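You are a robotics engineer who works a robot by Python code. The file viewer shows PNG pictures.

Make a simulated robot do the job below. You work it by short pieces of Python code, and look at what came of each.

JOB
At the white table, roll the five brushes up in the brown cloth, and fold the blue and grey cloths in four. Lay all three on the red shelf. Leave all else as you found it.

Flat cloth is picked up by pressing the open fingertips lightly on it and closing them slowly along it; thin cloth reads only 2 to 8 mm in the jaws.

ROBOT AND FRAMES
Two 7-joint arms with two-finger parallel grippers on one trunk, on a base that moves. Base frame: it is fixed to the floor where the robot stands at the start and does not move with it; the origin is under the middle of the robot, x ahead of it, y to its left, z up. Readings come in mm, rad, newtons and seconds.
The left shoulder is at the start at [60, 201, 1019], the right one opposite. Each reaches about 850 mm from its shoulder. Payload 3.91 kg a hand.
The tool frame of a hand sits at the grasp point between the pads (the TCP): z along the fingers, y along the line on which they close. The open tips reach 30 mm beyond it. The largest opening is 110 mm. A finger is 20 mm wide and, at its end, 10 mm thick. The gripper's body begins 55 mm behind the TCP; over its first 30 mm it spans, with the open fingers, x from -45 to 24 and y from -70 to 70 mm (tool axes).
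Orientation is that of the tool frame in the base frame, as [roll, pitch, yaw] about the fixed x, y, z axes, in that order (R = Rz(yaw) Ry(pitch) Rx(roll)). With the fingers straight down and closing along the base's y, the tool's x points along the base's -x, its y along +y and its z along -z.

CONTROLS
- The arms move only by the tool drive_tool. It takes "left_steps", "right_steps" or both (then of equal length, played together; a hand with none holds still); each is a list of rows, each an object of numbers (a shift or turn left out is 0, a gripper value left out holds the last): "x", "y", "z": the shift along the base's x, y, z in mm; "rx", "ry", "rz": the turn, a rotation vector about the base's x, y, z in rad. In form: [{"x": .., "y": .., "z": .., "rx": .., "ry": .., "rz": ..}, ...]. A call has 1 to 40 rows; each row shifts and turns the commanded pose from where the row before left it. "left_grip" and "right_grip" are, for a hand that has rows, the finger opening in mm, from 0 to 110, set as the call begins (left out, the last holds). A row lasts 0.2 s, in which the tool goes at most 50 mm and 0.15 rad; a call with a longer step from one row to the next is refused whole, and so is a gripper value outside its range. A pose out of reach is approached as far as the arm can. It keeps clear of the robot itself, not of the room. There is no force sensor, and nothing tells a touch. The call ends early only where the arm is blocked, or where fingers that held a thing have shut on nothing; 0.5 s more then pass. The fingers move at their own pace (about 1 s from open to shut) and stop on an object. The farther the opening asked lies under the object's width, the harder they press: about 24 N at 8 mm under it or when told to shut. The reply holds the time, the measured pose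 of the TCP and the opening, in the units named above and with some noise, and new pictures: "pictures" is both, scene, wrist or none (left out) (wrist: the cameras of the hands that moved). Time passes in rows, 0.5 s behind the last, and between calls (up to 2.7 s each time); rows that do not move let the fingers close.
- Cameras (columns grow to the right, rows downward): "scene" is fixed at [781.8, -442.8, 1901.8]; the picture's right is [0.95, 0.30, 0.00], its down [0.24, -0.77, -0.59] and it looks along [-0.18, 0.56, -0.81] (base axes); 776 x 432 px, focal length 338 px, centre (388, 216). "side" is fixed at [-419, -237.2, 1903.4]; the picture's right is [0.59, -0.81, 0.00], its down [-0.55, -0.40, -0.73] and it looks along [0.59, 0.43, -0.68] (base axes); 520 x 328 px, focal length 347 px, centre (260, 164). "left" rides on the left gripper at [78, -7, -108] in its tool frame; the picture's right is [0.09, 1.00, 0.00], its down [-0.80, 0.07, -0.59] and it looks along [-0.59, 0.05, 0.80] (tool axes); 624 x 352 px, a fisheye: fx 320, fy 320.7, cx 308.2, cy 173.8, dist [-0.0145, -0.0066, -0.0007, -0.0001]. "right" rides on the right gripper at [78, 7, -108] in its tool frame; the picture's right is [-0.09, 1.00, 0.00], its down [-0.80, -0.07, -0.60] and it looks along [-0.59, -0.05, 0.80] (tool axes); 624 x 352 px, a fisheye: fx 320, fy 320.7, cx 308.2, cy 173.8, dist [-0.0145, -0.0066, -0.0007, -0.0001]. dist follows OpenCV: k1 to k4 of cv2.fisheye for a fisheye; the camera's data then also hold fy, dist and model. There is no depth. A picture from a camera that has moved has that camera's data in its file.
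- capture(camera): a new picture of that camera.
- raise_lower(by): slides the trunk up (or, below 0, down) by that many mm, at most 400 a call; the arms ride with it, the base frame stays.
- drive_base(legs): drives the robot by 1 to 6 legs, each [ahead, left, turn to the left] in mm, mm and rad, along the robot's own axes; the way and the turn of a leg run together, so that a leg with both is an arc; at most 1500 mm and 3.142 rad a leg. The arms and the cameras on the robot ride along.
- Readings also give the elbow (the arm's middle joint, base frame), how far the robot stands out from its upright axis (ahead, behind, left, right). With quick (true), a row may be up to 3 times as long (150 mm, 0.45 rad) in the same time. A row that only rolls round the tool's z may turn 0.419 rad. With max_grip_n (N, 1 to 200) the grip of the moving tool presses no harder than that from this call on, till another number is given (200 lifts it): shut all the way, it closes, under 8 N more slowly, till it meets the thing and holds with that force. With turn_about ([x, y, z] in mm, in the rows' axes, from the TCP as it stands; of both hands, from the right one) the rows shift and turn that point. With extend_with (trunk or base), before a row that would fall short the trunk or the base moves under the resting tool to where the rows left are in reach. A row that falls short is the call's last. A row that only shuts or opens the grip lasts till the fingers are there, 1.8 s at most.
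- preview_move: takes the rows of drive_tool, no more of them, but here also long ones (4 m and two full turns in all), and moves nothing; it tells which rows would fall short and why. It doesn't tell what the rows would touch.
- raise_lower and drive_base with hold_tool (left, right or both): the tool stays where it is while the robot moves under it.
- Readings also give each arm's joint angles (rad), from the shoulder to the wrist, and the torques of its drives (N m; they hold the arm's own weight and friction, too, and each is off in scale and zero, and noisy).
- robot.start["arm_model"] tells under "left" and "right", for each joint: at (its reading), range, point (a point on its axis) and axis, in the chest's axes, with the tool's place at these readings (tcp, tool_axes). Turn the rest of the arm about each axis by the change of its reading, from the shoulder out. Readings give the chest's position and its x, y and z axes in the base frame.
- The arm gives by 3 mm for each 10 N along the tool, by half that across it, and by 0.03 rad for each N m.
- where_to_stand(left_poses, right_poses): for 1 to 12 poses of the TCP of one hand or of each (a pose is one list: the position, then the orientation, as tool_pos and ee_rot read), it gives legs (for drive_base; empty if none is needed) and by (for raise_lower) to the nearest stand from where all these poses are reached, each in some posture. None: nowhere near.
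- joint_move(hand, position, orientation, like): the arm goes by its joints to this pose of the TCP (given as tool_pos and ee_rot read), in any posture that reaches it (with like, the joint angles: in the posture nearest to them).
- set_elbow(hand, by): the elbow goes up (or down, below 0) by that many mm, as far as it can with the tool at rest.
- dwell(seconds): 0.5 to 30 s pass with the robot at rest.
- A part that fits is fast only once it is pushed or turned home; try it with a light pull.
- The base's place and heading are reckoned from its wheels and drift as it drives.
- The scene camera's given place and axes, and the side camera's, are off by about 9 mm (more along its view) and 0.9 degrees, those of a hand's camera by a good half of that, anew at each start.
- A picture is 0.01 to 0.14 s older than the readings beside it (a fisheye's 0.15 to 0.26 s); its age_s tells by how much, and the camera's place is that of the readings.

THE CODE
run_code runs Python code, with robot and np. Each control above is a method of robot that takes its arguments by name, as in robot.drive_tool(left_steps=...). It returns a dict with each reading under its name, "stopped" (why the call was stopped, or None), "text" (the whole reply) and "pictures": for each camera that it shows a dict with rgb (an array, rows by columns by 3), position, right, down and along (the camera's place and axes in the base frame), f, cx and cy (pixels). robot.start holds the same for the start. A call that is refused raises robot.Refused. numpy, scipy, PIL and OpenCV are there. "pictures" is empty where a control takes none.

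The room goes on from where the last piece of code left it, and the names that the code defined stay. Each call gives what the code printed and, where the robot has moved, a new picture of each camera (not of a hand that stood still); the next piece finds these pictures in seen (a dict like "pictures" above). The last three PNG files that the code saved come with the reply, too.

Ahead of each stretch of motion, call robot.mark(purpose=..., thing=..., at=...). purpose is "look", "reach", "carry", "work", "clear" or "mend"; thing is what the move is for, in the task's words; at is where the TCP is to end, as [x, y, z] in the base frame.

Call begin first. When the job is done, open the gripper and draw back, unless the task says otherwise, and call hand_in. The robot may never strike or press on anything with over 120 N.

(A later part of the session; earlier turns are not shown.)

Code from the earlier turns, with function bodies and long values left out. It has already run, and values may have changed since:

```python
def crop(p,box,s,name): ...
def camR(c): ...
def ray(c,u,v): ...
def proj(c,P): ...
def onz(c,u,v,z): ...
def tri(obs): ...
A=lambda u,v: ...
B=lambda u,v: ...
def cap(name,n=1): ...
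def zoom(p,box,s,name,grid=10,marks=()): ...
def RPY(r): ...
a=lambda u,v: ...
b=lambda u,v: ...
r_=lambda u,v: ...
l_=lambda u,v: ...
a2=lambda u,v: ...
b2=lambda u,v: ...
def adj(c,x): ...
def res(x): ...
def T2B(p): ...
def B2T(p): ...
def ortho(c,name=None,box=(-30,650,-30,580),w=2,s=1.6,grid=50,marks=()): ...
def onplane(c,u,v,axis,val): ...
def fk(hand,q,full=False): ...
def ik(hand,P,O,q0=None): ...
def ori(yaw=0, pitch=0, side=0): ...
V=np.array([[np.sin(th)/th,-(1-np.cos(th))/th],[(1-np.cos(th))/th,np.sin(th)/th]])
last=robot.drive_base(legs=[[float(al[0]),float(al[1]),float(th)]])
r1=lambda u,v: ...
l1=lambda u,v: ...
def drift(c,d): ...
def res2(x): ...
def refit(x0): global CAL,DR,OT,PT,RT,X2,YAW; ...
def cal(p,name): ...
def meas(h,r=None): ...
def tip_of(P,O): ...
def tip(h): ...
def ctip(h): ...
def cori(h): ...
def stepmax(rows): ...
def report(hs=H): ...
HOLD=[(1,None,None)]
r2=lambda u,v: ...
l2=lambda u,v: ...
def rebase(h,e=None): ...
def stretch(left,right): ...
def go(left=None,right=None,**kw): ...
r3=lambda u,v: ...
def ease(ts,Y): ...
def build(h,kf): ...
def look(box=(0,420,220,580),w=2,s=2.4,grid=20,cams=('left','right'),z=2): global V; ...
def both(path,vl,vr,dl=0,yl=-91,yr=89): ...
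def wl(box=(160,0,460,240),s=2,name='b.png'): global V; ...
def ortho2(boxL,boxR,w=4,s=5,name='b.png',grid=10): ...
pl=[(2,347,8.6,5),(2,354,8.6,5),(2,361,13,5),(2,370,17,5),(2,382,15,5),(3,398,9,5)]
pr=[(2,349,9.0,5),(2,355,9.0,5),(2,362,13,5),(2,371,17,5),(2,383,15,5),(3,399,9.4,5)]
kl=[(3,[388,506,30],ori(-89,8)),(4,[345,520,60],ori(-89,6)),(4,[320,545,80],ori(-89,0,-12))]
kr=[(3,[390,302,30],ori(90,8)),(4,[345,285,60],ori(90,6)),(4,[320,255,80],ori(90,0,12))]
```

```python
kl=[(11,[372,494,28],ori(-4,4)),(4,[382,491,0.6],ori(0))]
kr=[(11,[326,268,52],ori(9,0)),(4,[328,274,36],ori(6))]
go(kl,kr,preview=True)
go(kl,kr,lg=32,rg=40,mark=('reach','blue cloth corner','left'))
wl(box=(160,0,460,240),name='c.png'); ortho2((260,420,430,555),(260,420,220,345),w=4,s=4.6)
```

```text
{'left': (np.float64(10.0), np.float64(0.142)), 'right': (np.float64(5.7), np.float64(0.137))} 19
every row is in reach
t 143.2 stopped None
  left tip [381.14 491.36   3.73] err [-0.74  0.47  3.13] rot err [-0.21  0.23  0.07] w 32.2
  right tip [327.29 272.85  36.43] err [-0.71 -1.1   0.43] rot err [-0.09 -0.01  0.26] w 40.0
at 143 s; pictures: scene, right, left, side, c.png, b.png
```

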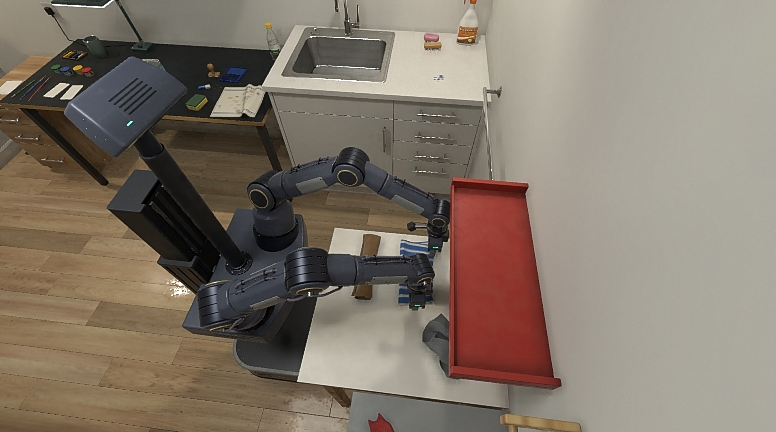

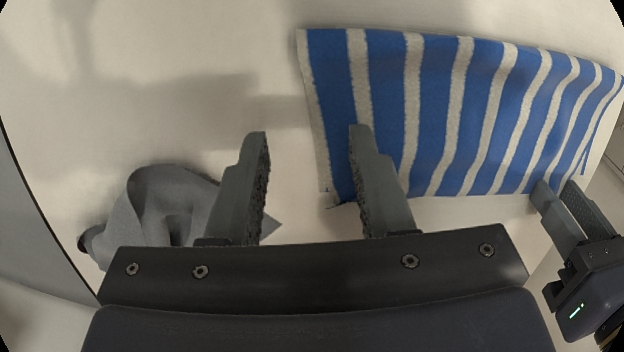

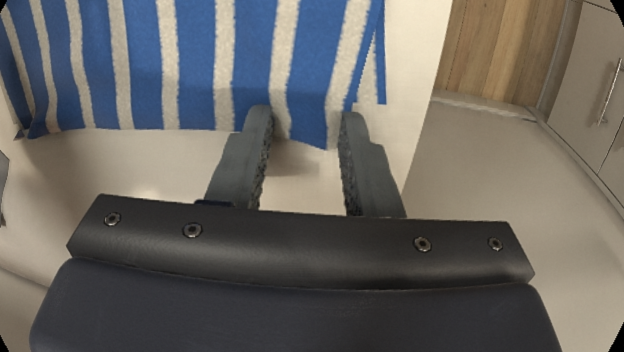

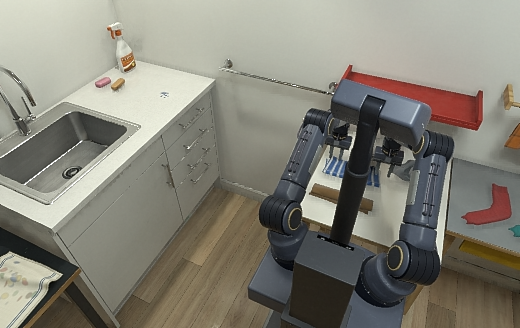

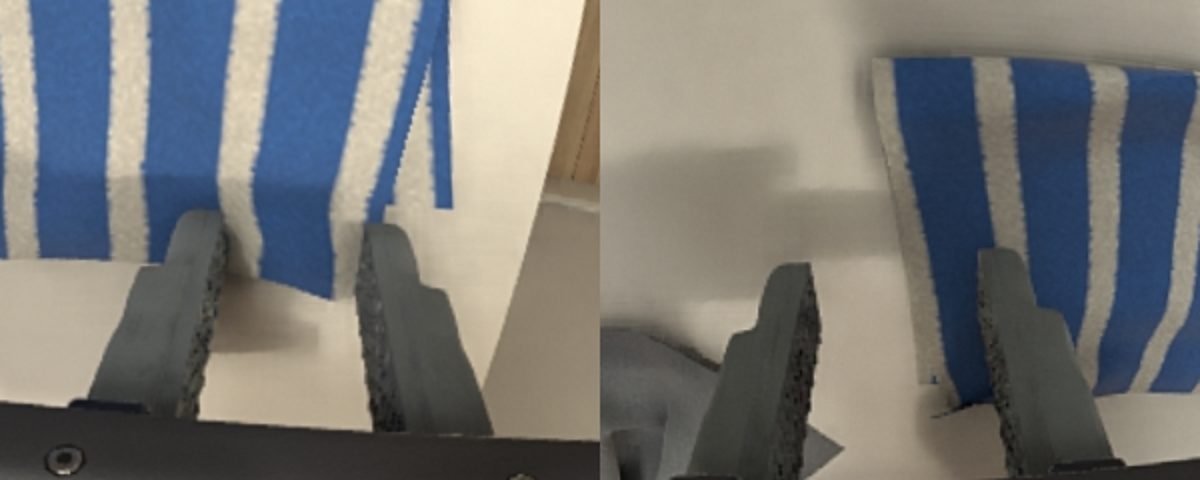

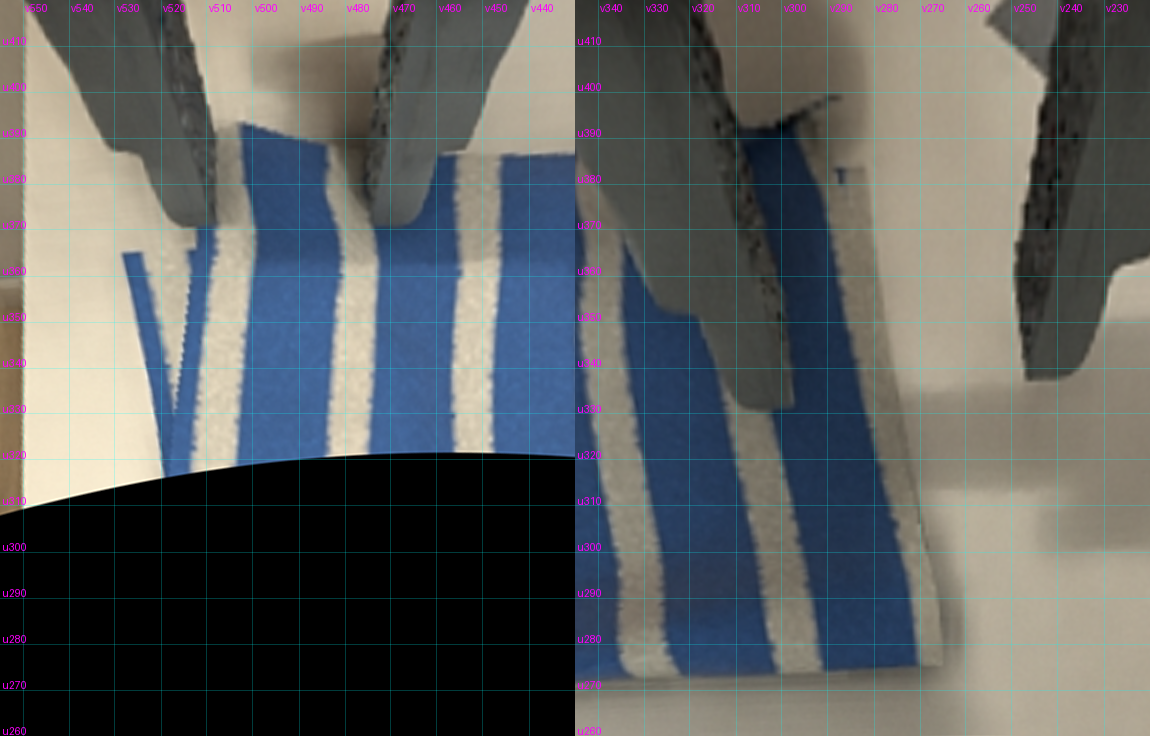

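```python
go(left=HOLD,lg=0,max_grip_n=20,mark=('work','blue cloth corner'))
if last['left_gripper_width']>0.8:
    go(left=[(3,[368,491,26],ori(0,5)),(4,[326,491,68],ori(0,4)),(3,[338,491,45],ori(0,0)),(4,[355,491,8],ori(0,0))])
wl(box=(160,0,460,240),name='c.png'); ortho2((260,420,430,555),(240,400,300,480),w=4,s=4)
```

```text
t 144.5 stopped None
  left tip [382.4  490.48   3.73] err [ 0.4  -0.47  3.13] rot err [-0.09  0.   -0.16] w 2.1
t 147.8 stopped None
  left tip [354.55 490.92   7.73] err [-0.45 -0.03 -0.27] rot err [-0.09  0.   -0.04] w 2.1
at 148 s; pictures: scene, left, side, c.png, b.png
```

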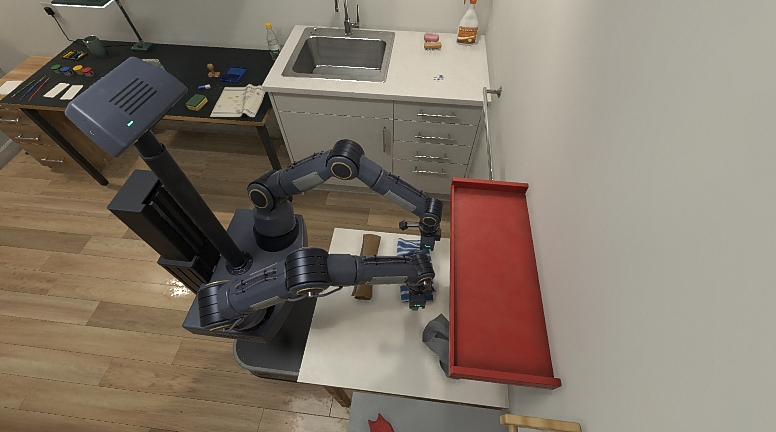

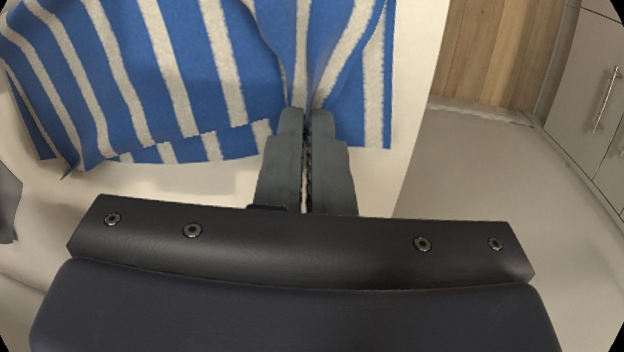

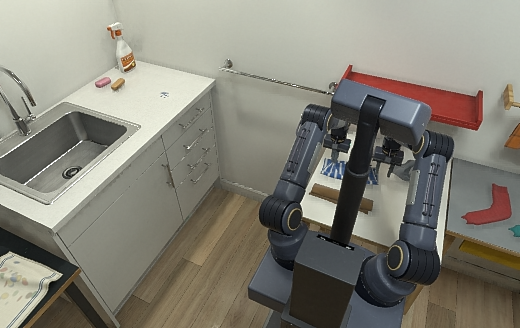

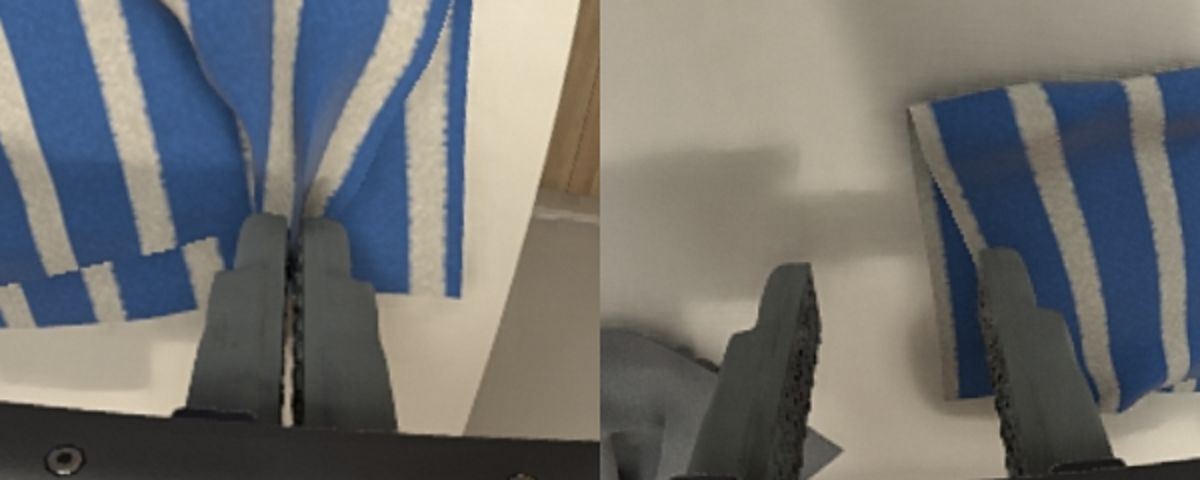

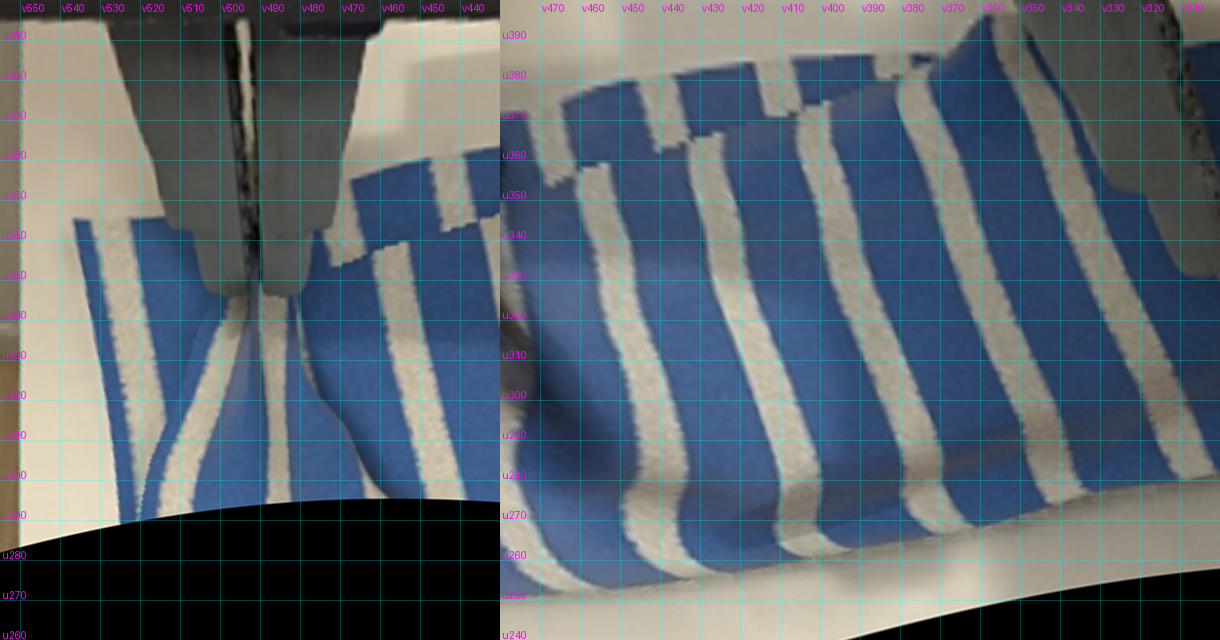

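```python
zoom(V['right'],(290,20,624,240),3.6,'b.png',20); zoom(V['left'],(0,0,300,220),4,'c.png',20)
ortho(V['scene'],'a.png',box=(200,440,220,560),w=4,s=3.2,grid=20)
```

```text
at 148 s; pictures: b.png, c.png, a.png
```

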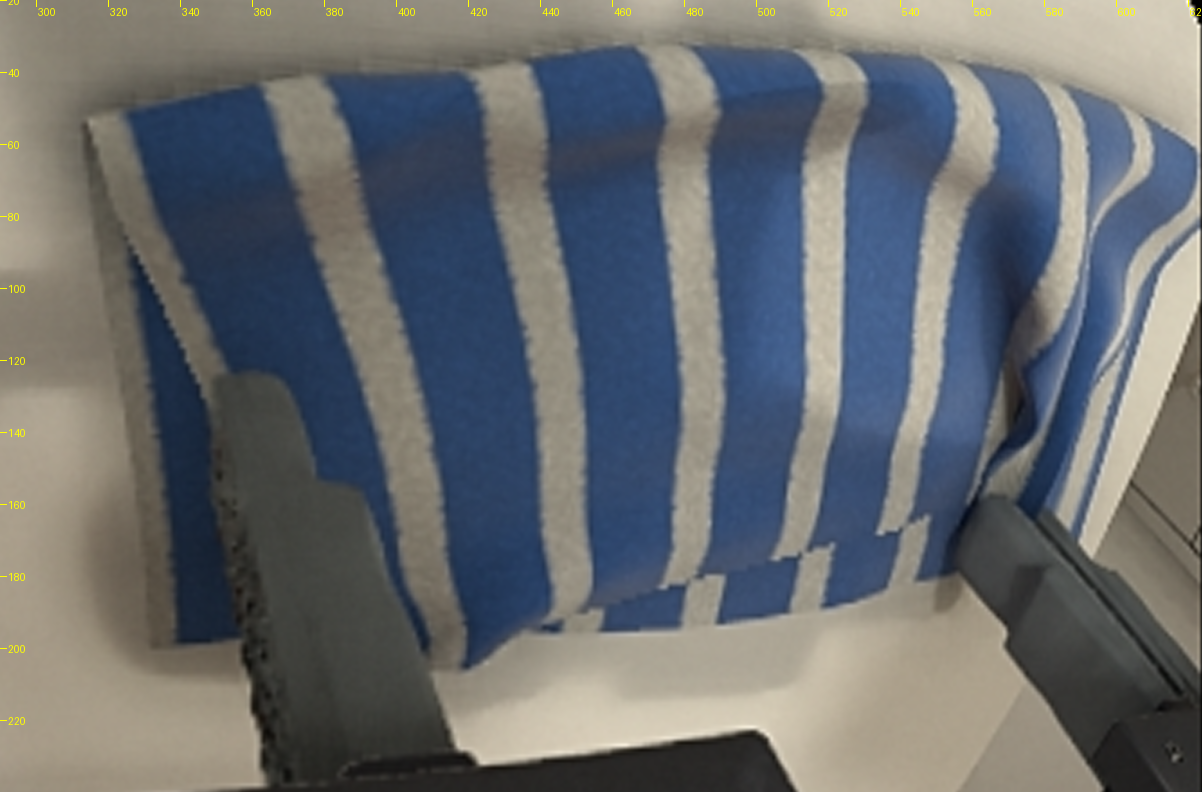

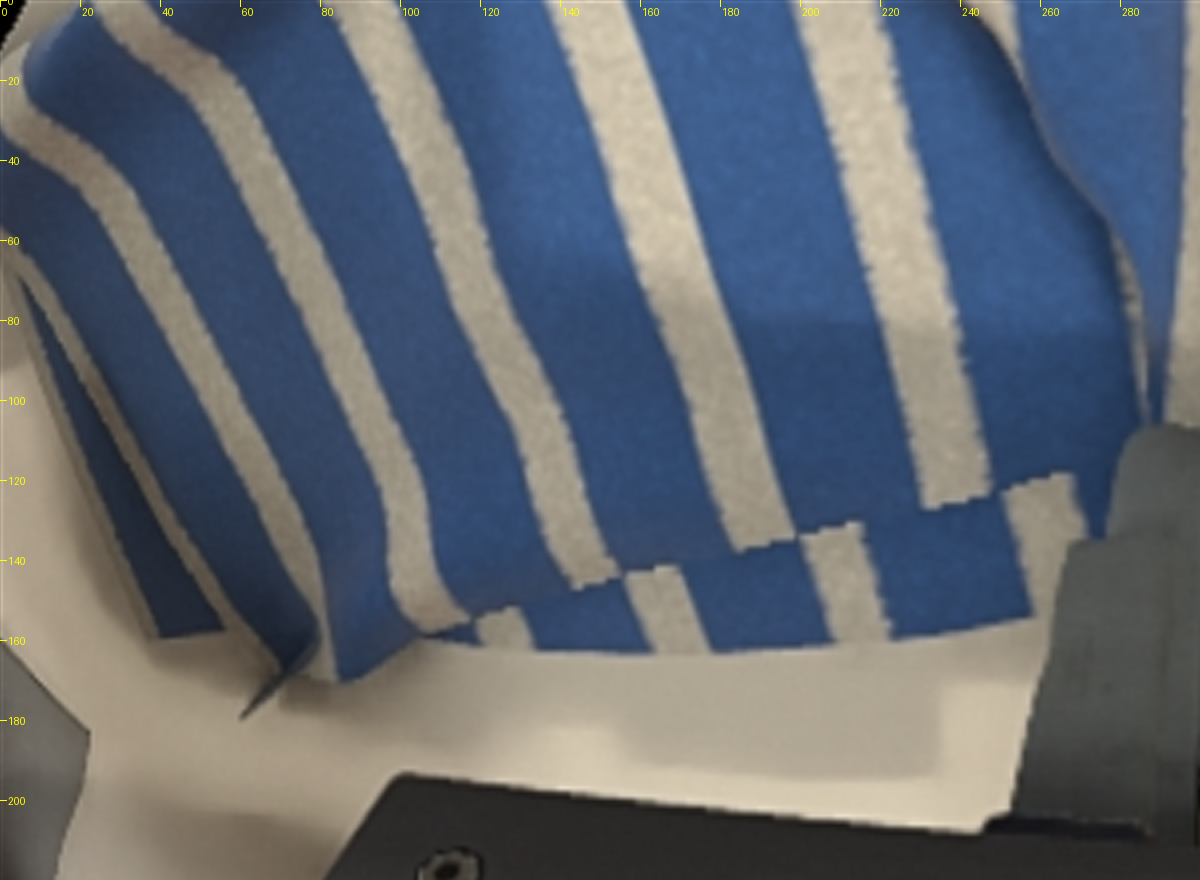

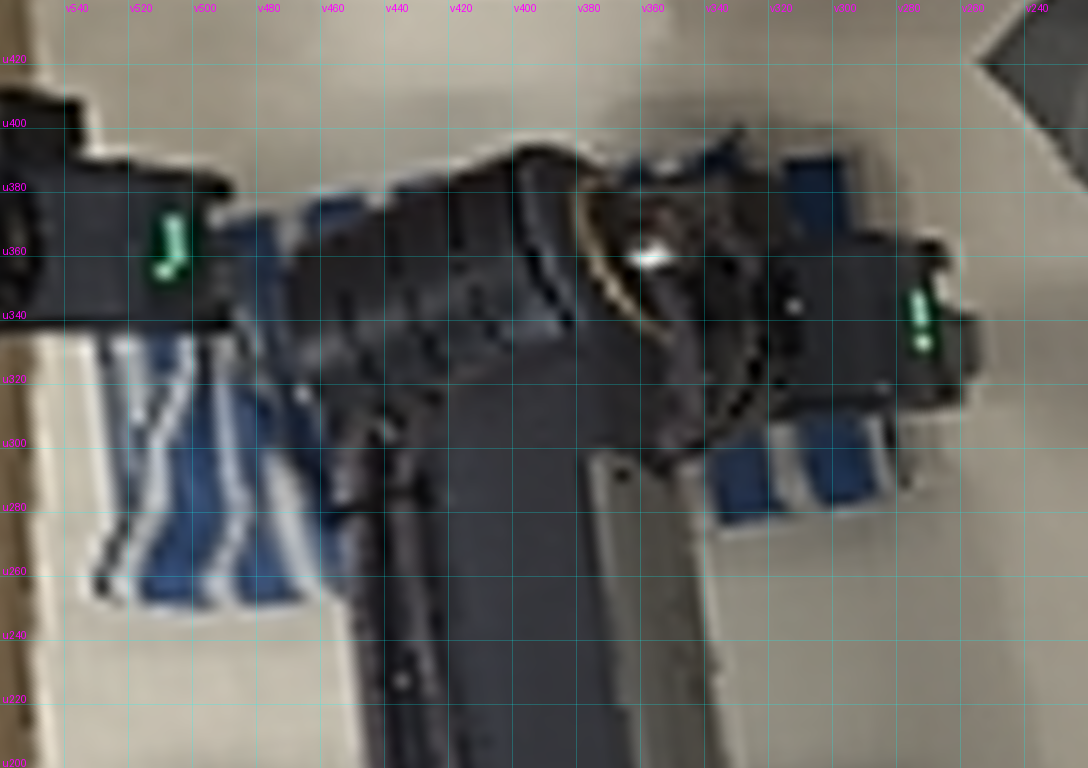

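```python
V['scene']=cal(cap('scene',4),'scene'); V['side']=cal(cap('side',4),'side')
uv=proj(V['scene'],T2B([400,328,4])); print(uv)
zoom(V['scene'],(415,275,450,310),26,'a.png',5,marks=[uv])
P,e=tri([(V['left'],60,179.5),(V['scene'],*uv)]); print(B2T(P),e)
for nm,(u,v) in {'lower corner':(34,160),'top edge leaves lower':(56,157),'flap base R':(70,168),'flap base L':(78,157),'edge low':(85,170)}.items(): print(nm,onplane(V['left'],u,v,2,4))
print('lower corner R cam',onplane(V['right'],331,200,2,3),onplane(V['right'],419,205,2,4),onplane(V['right'],348,135,2,4))
```

```text
[435.38 291.33]
[399.63 324.82  11.97] [0.5, 0.5]
lower corner [391.51 291.91   4.  ]
top edge leaves lower [387.18 320.41   4.  ]
flap base R [395.63 331.44   4.  ]
flap base L [385.79 343.49   4.  ]
edge low [396.09 346.03   4.  ]
lower corner R cam [392.   291.33   3.  ] [395.61 357.79   4.  ] [339.15 297.99   4.  ]
at 148 s; pictures: a.png
```

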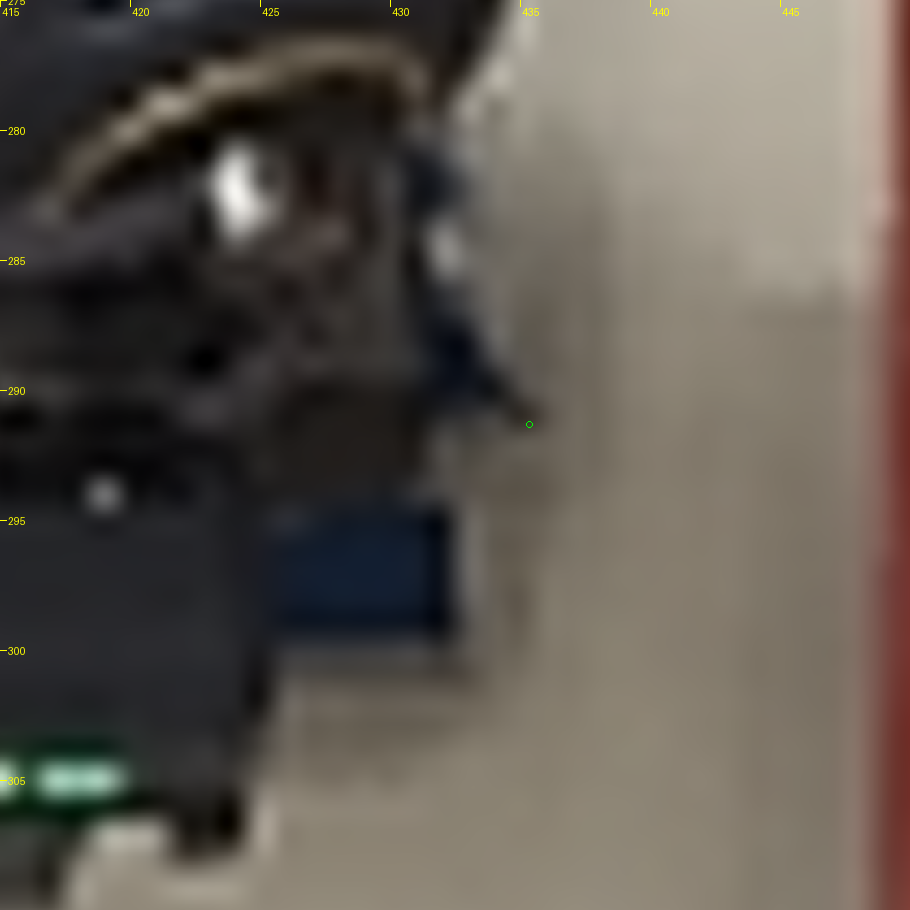

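```python
go([(6,[361,494,2.6],None),(2,None,None)],[(5,[366,336,20],ori(8,3)),(3,[376,341,3.4],ori(8,0))],rg=0,max_grip_n=20,mark=('mend','blue cloth'))
go(right=[(7,[373,311,3.4],None)],mark=('work','blue cloth'))
wl(box=(160,0,460,240),name='c.png'); zoom(V['right'],(200,0,624,240),2.8,'b.png',20); zoom(V['left'],(0,0,420,220),2.8,'c.png',20)
```

```text
t 149.9 stopped None
  left tip [360.49 493.77   4.73] err [-0.57 -0.12  2.13] rot err [-0.21 -0.11 -0.04] w 2.1
  right tip [374.93 340.22   4.53] err [-1.03 -0.61  1.13] rot err [-0.33  0.07  0.04] w 0.0
t 151.5 stopped None
  right tip [372.25 310.14   4.53] err [-0.76 -0.75  1.13] rot err [-0.2  -0.03  0.04] w 0.0
at 152 s; pictures: scene, right, left, side, b.png, c.png
```

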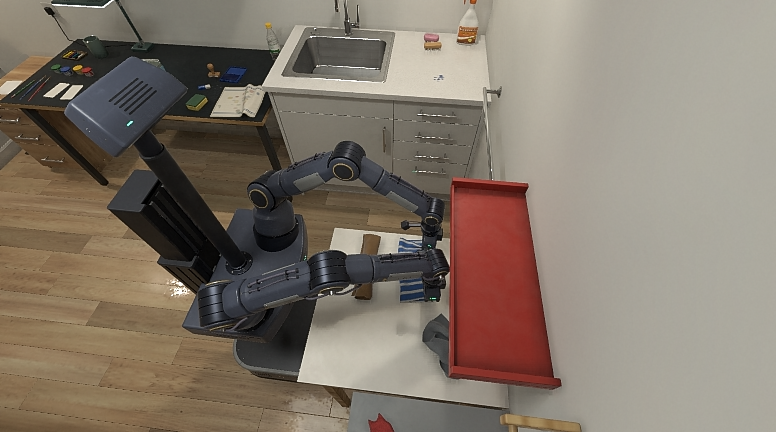

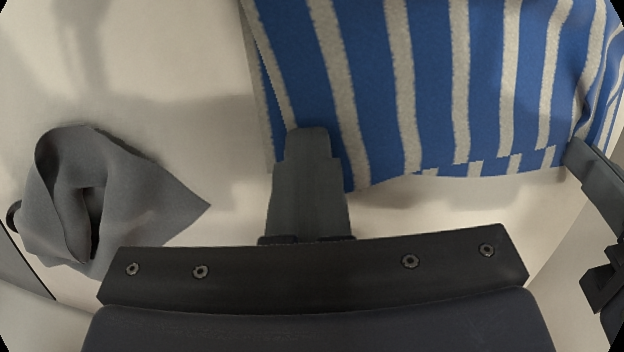

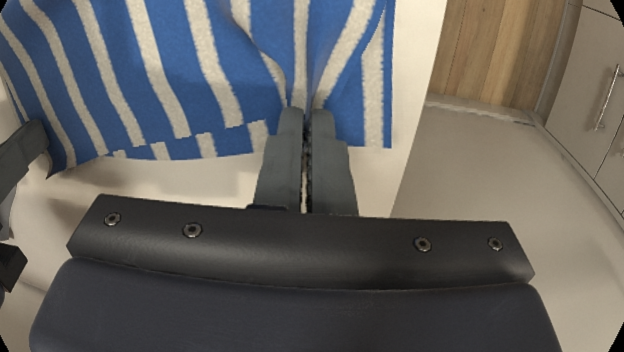

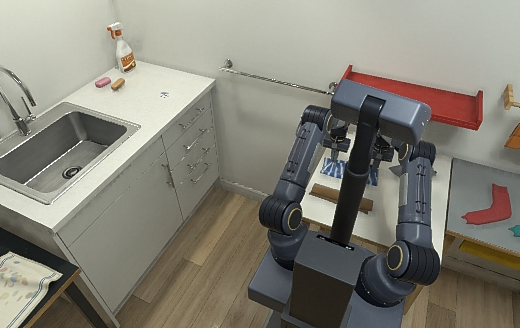

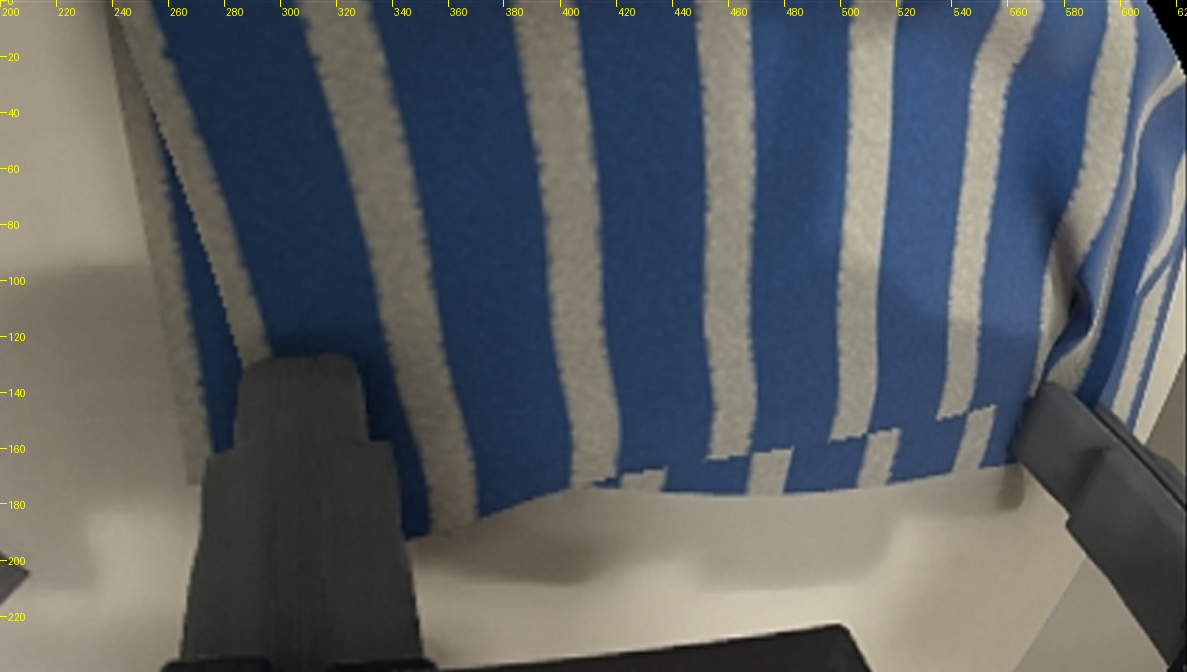

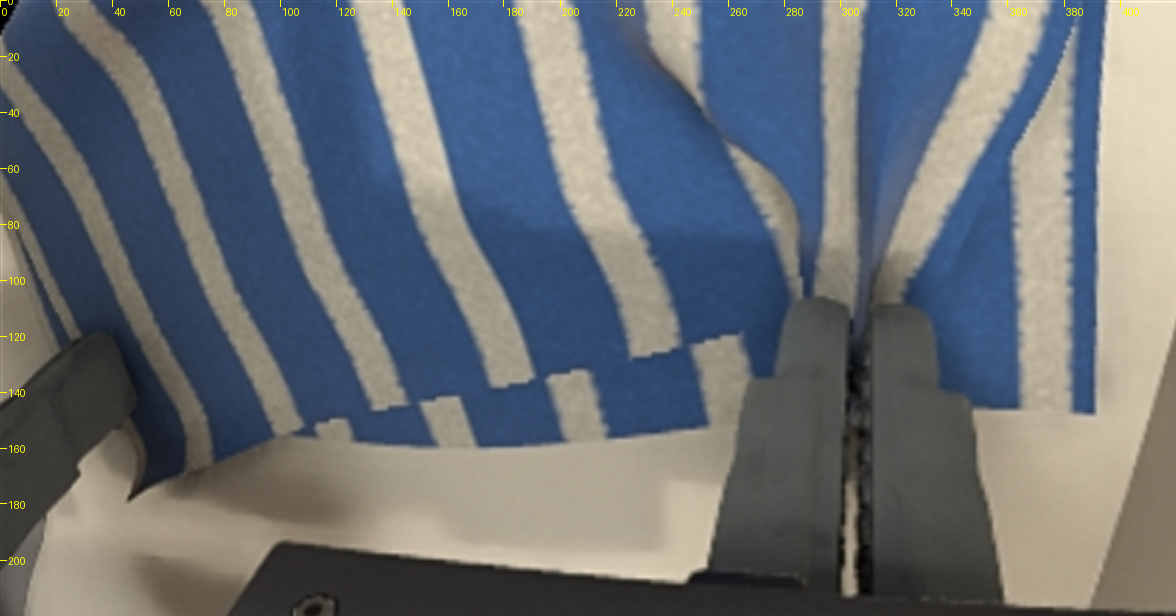

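```python
ortho(V['right'],'a.png',box=(290,420,270,510),w=4,s=5,grid=10); ortho(V['left'],'b.png',box=(290,420,290,550),w=4,s=4.6,grid=10)
```

```text
at 152 s; pictures: a.png, b.png
```

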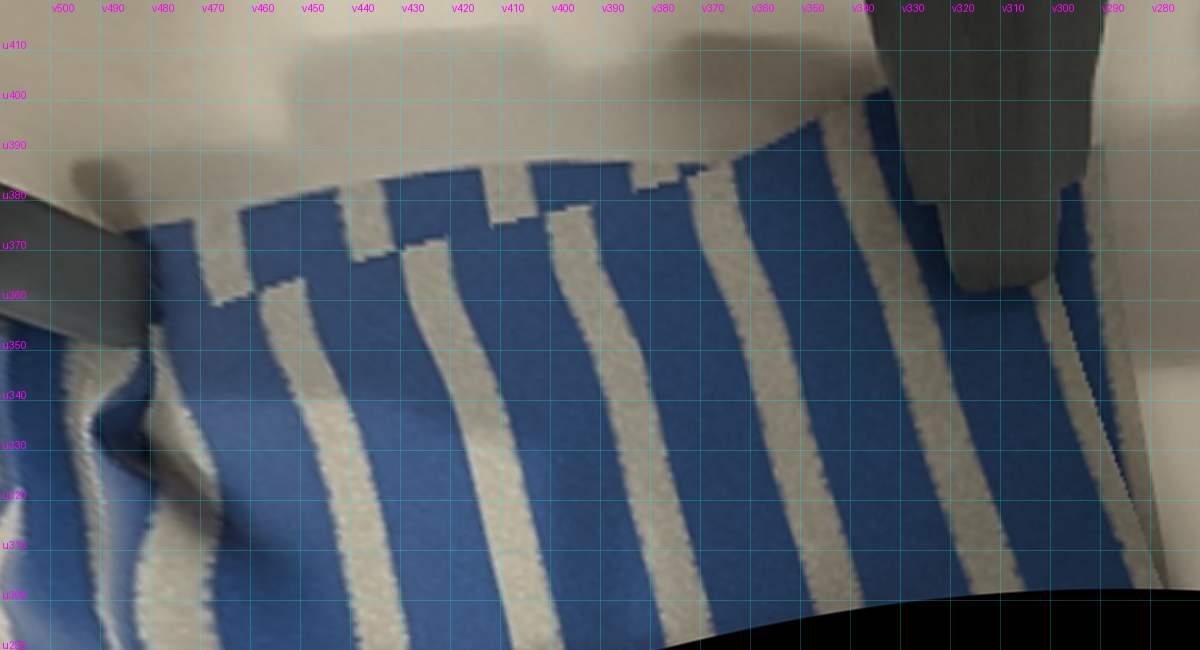

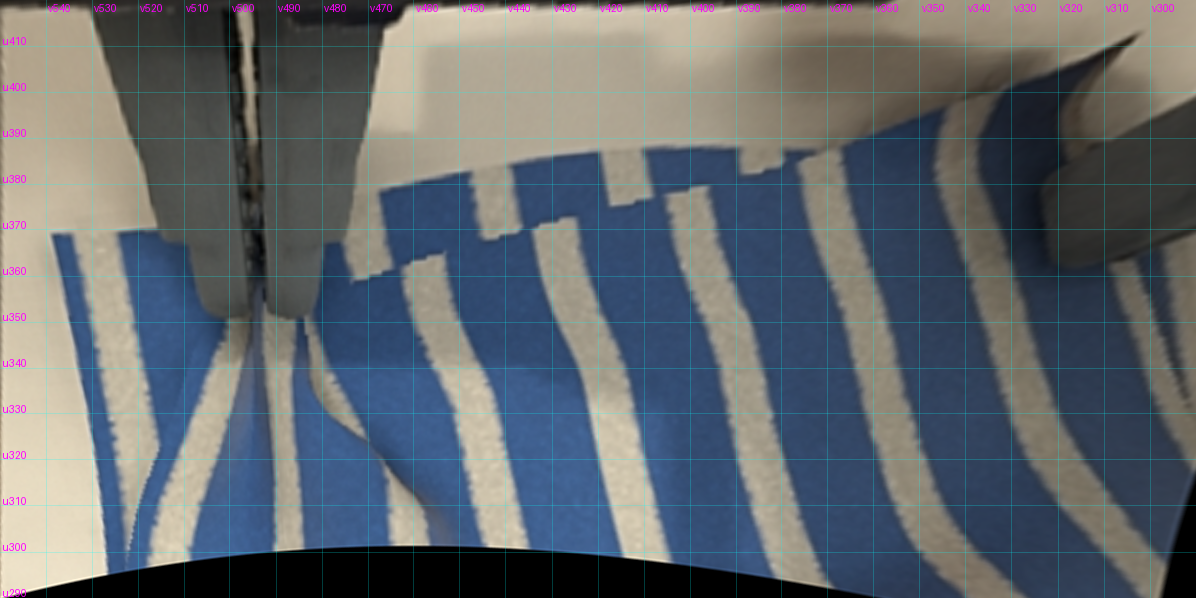

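```python
go(left=[(2,[363,490,9],None),(2,[367,481,8],None),(2,[367,480,2.6],None)],mark=('work','blue cloth'),quiet=True)
go(right=[(4,[369,296,3.4],None)])
wl(box=(160,0,460,240),name='c.png');ortho(V['right'],'a.png',box=(290,420,270,510),w=4,s=5,grid=10); ortho(V['left'],'b.png',box=(290,420,290,550),w=4,s=4.6,grid=10)
```

```text
t 154.2 stopped None
  right tip [368.46 295.19   4.63] err [-0.55 -0.7   1.23] rot err [-0.2  -0.03  0.04] w 0.0
at 154 s; pictures: scene, right, left, side, c.png, a.png, b.png
```

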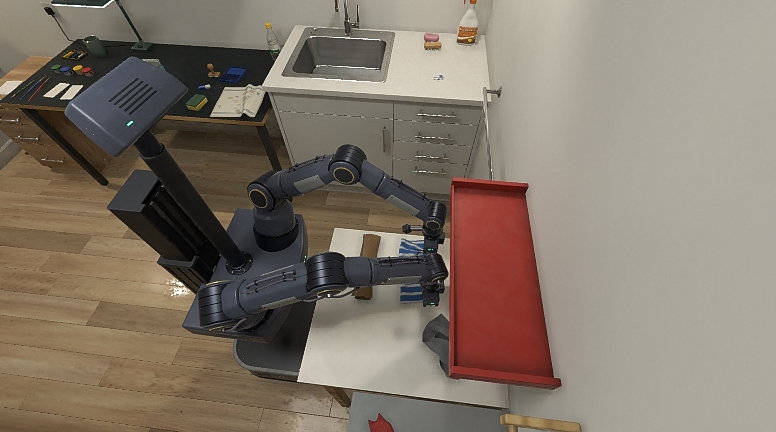

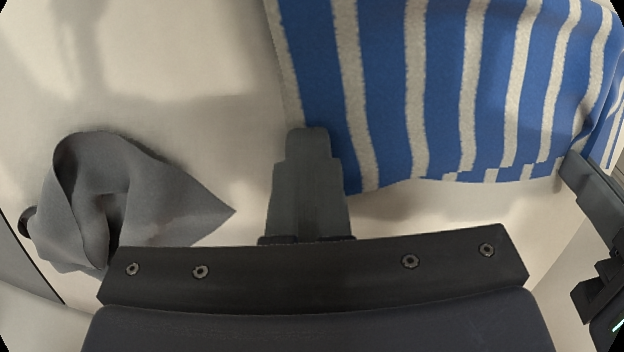

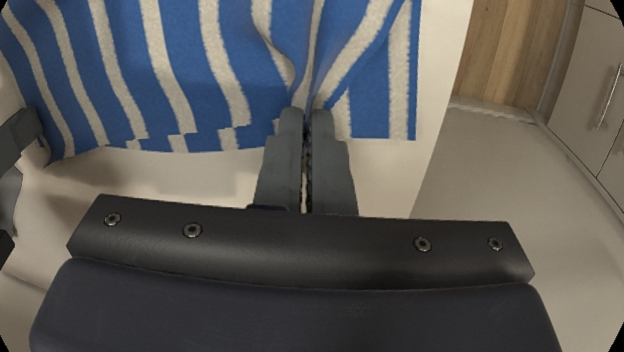

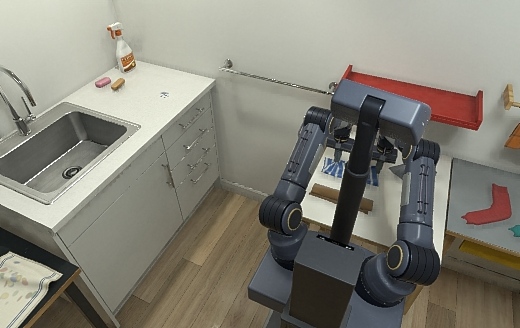

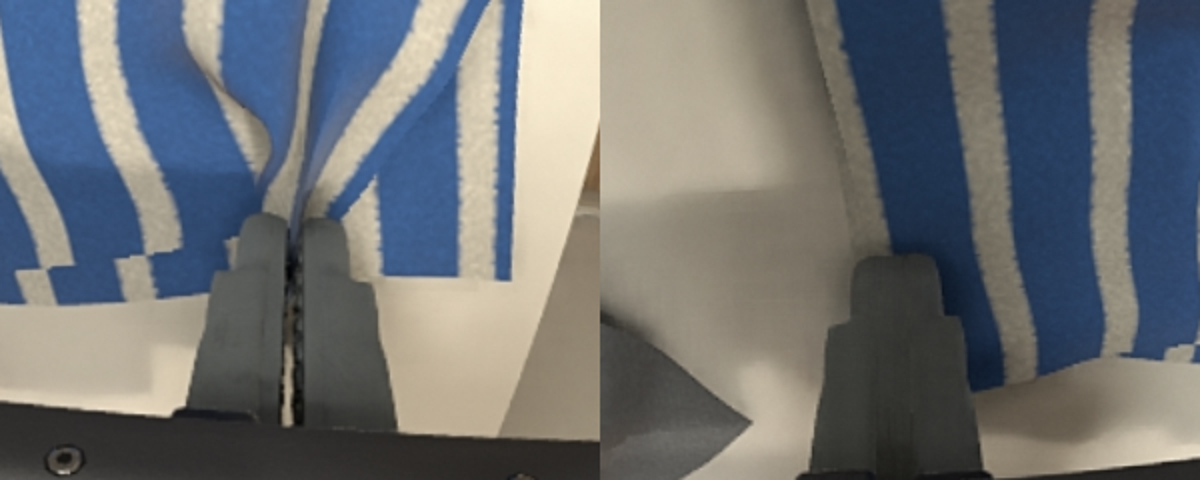

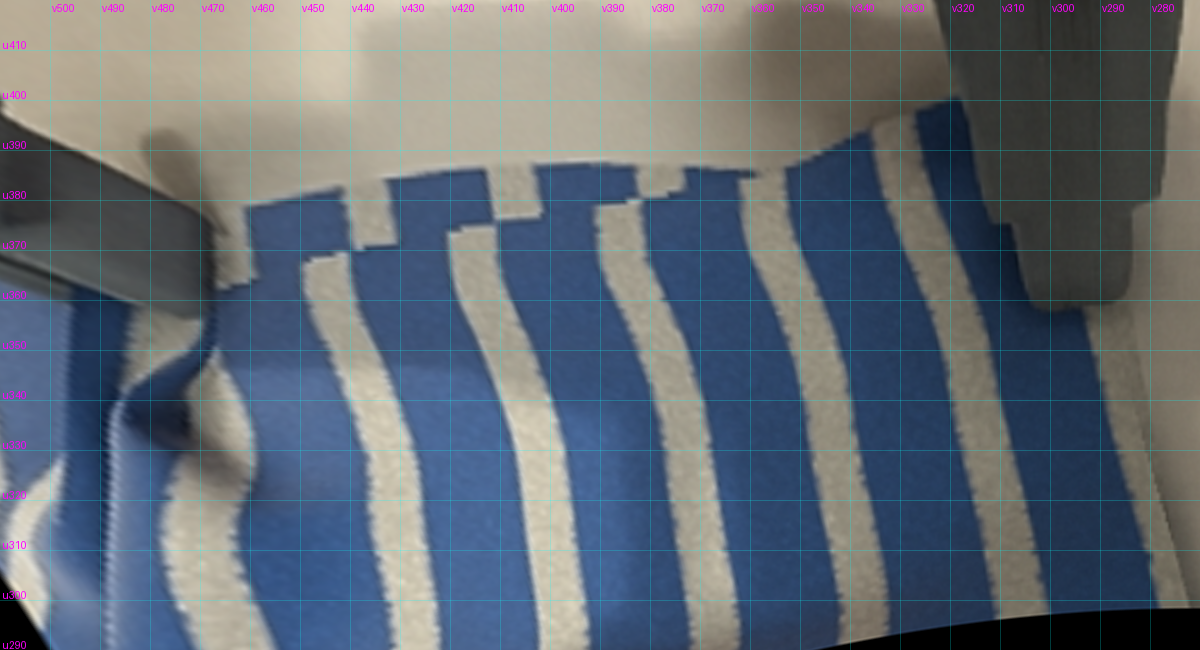

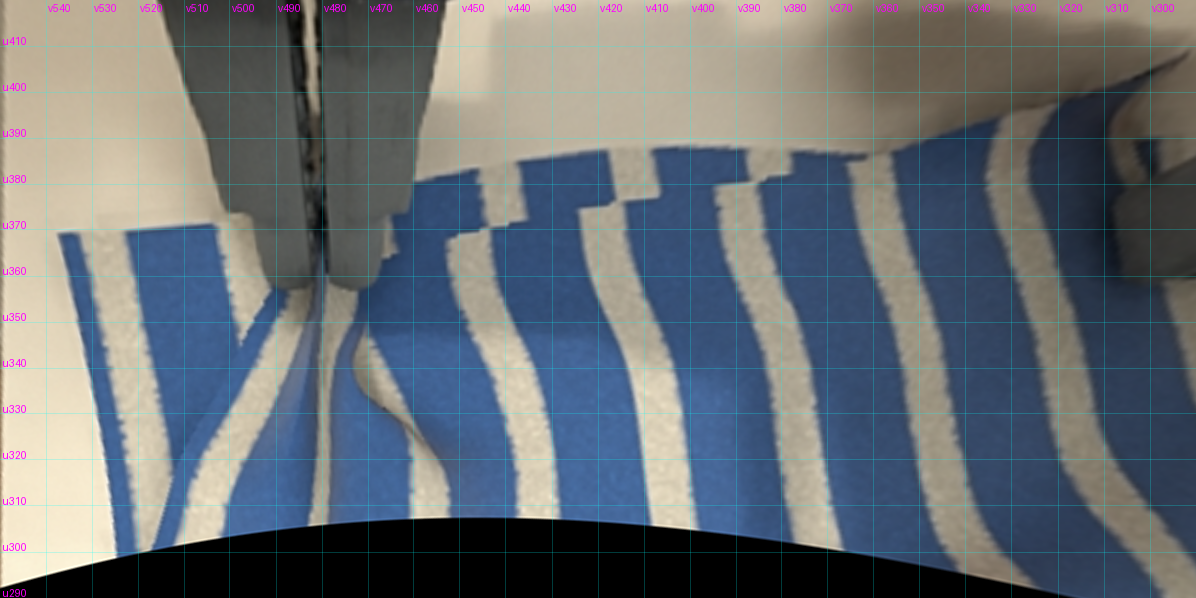

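```python
go(left=[(3,[365,504,3.8],None),(1,None,None)],lg=48,max_grip_n=200,mark=('work','blue cloth'))
go([(3,[358,510,30],None),(6,[300,600,95],ori(0,0,-10))],[(3,[362,295,26],None),(6,[332,292,22],ori(10,0))],rg=34,mark=('reach','right edge of the blue cloth'))
look(box=(200,440,220,560),s=3.2,w=4)
```

```text
t 155.0 stopped None
  left tip [365.06 502.88   4.93] err [-0.03 -1.14  1.13] rot err [ 0.02 -0.17  0.07] w 48.1
t 157.2 stopped None
  left tip [299.55 600.68  94.38] err [-0.39  0.68 -0.62] rot err [-0.    0.11 -0.04] w 47.9
  right tip [332.23 292.07  22.13] err [0.05 0.24 0.13] rot err [-0.32 -0.35 -0.07] w 34.0
at 157 s; pictures: scene, right, left, side, a.png, b.png, c.png
```

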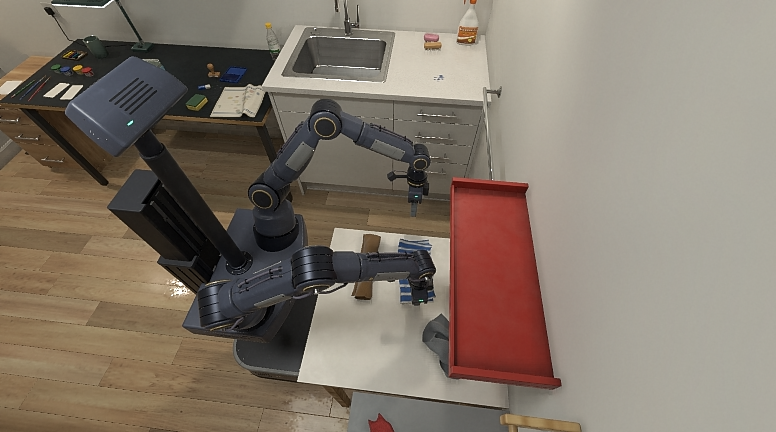

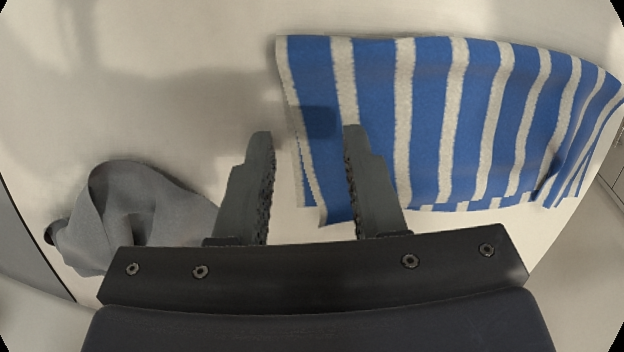

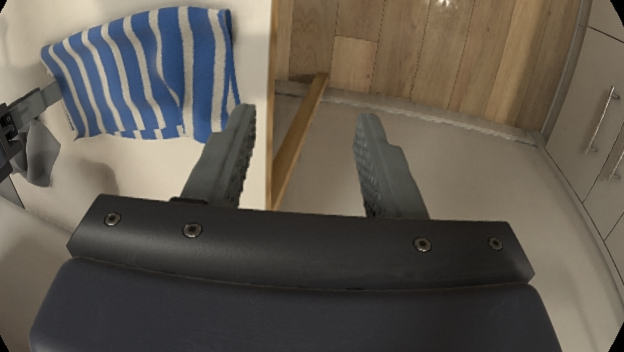

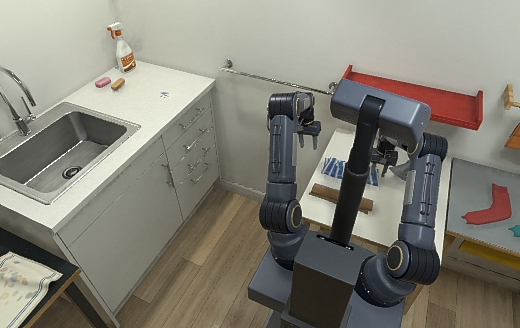

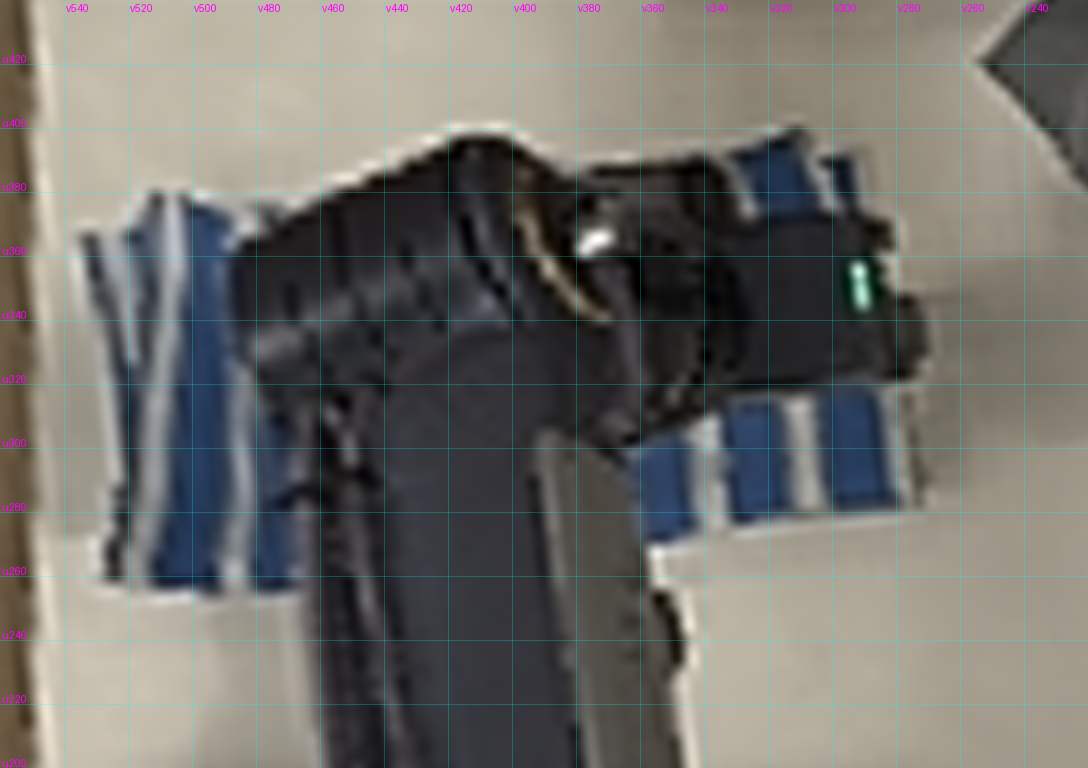

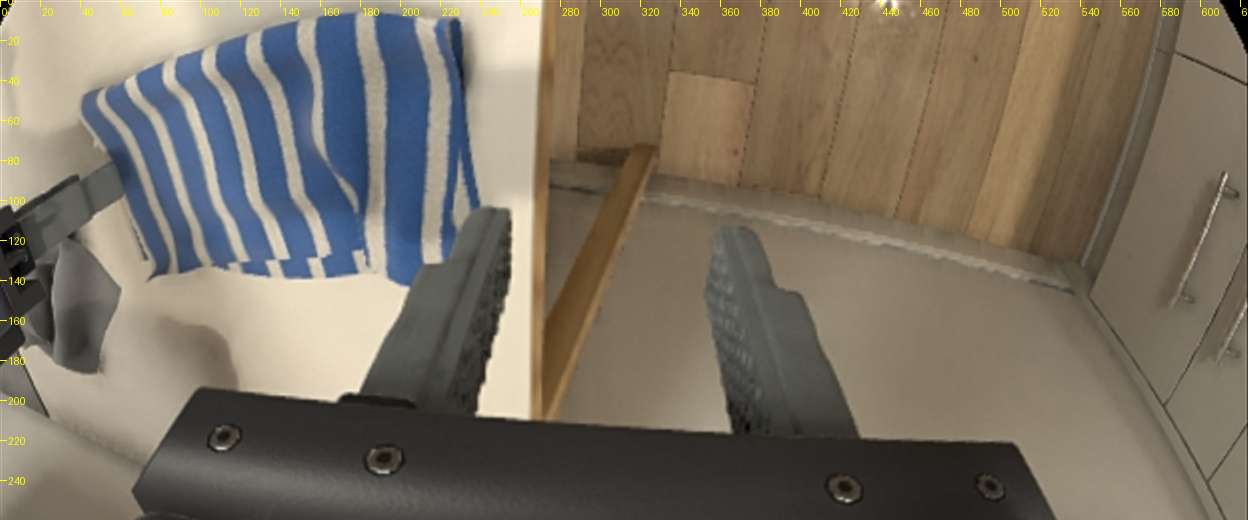

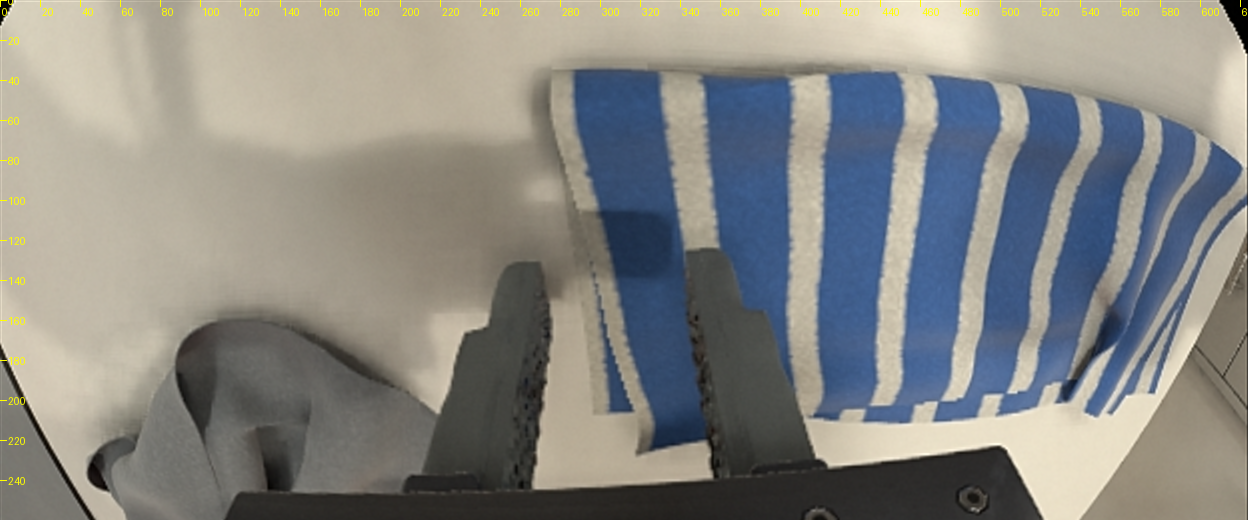

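```python
kl=[(4,[312,520,85],ori(2,0,-6)),(7,[333,318,32],ori(7)),(4,[335,310,1.6],ori(7))]
kr=[(4,[328,240,60],ori(7,8)),(7,[335,130,85],ori(0,22)),(4,None,None)]
go(kl,kr,preview=True)
go(kl,kr,lg=33,rg=60,mark=('reach','right edge of the blue cloth','left'))
look(box=(200,440,220,560),s=3.2,w=4)
```

```text
{'left': (np.float64(38.9), np.float64(0.026)), 'right': (np.float64(21.4), np.float64(0.052))} 15
every row is in reach
t 160.8 stopped None
  left tip [334.84 309.34   3.93] err [-0.04 -0.6   2.33] rot err [-0.12  0.22 -0.17] w 32.7
  right tip [334.41 129.2   84.95] err [-0.67 -0.74 -0.09] rot err [-0.08 -0.17 -0.08] w 60.0
at 161 s; pictures: scene, right, left, side, a.png, b.png, c.png
```

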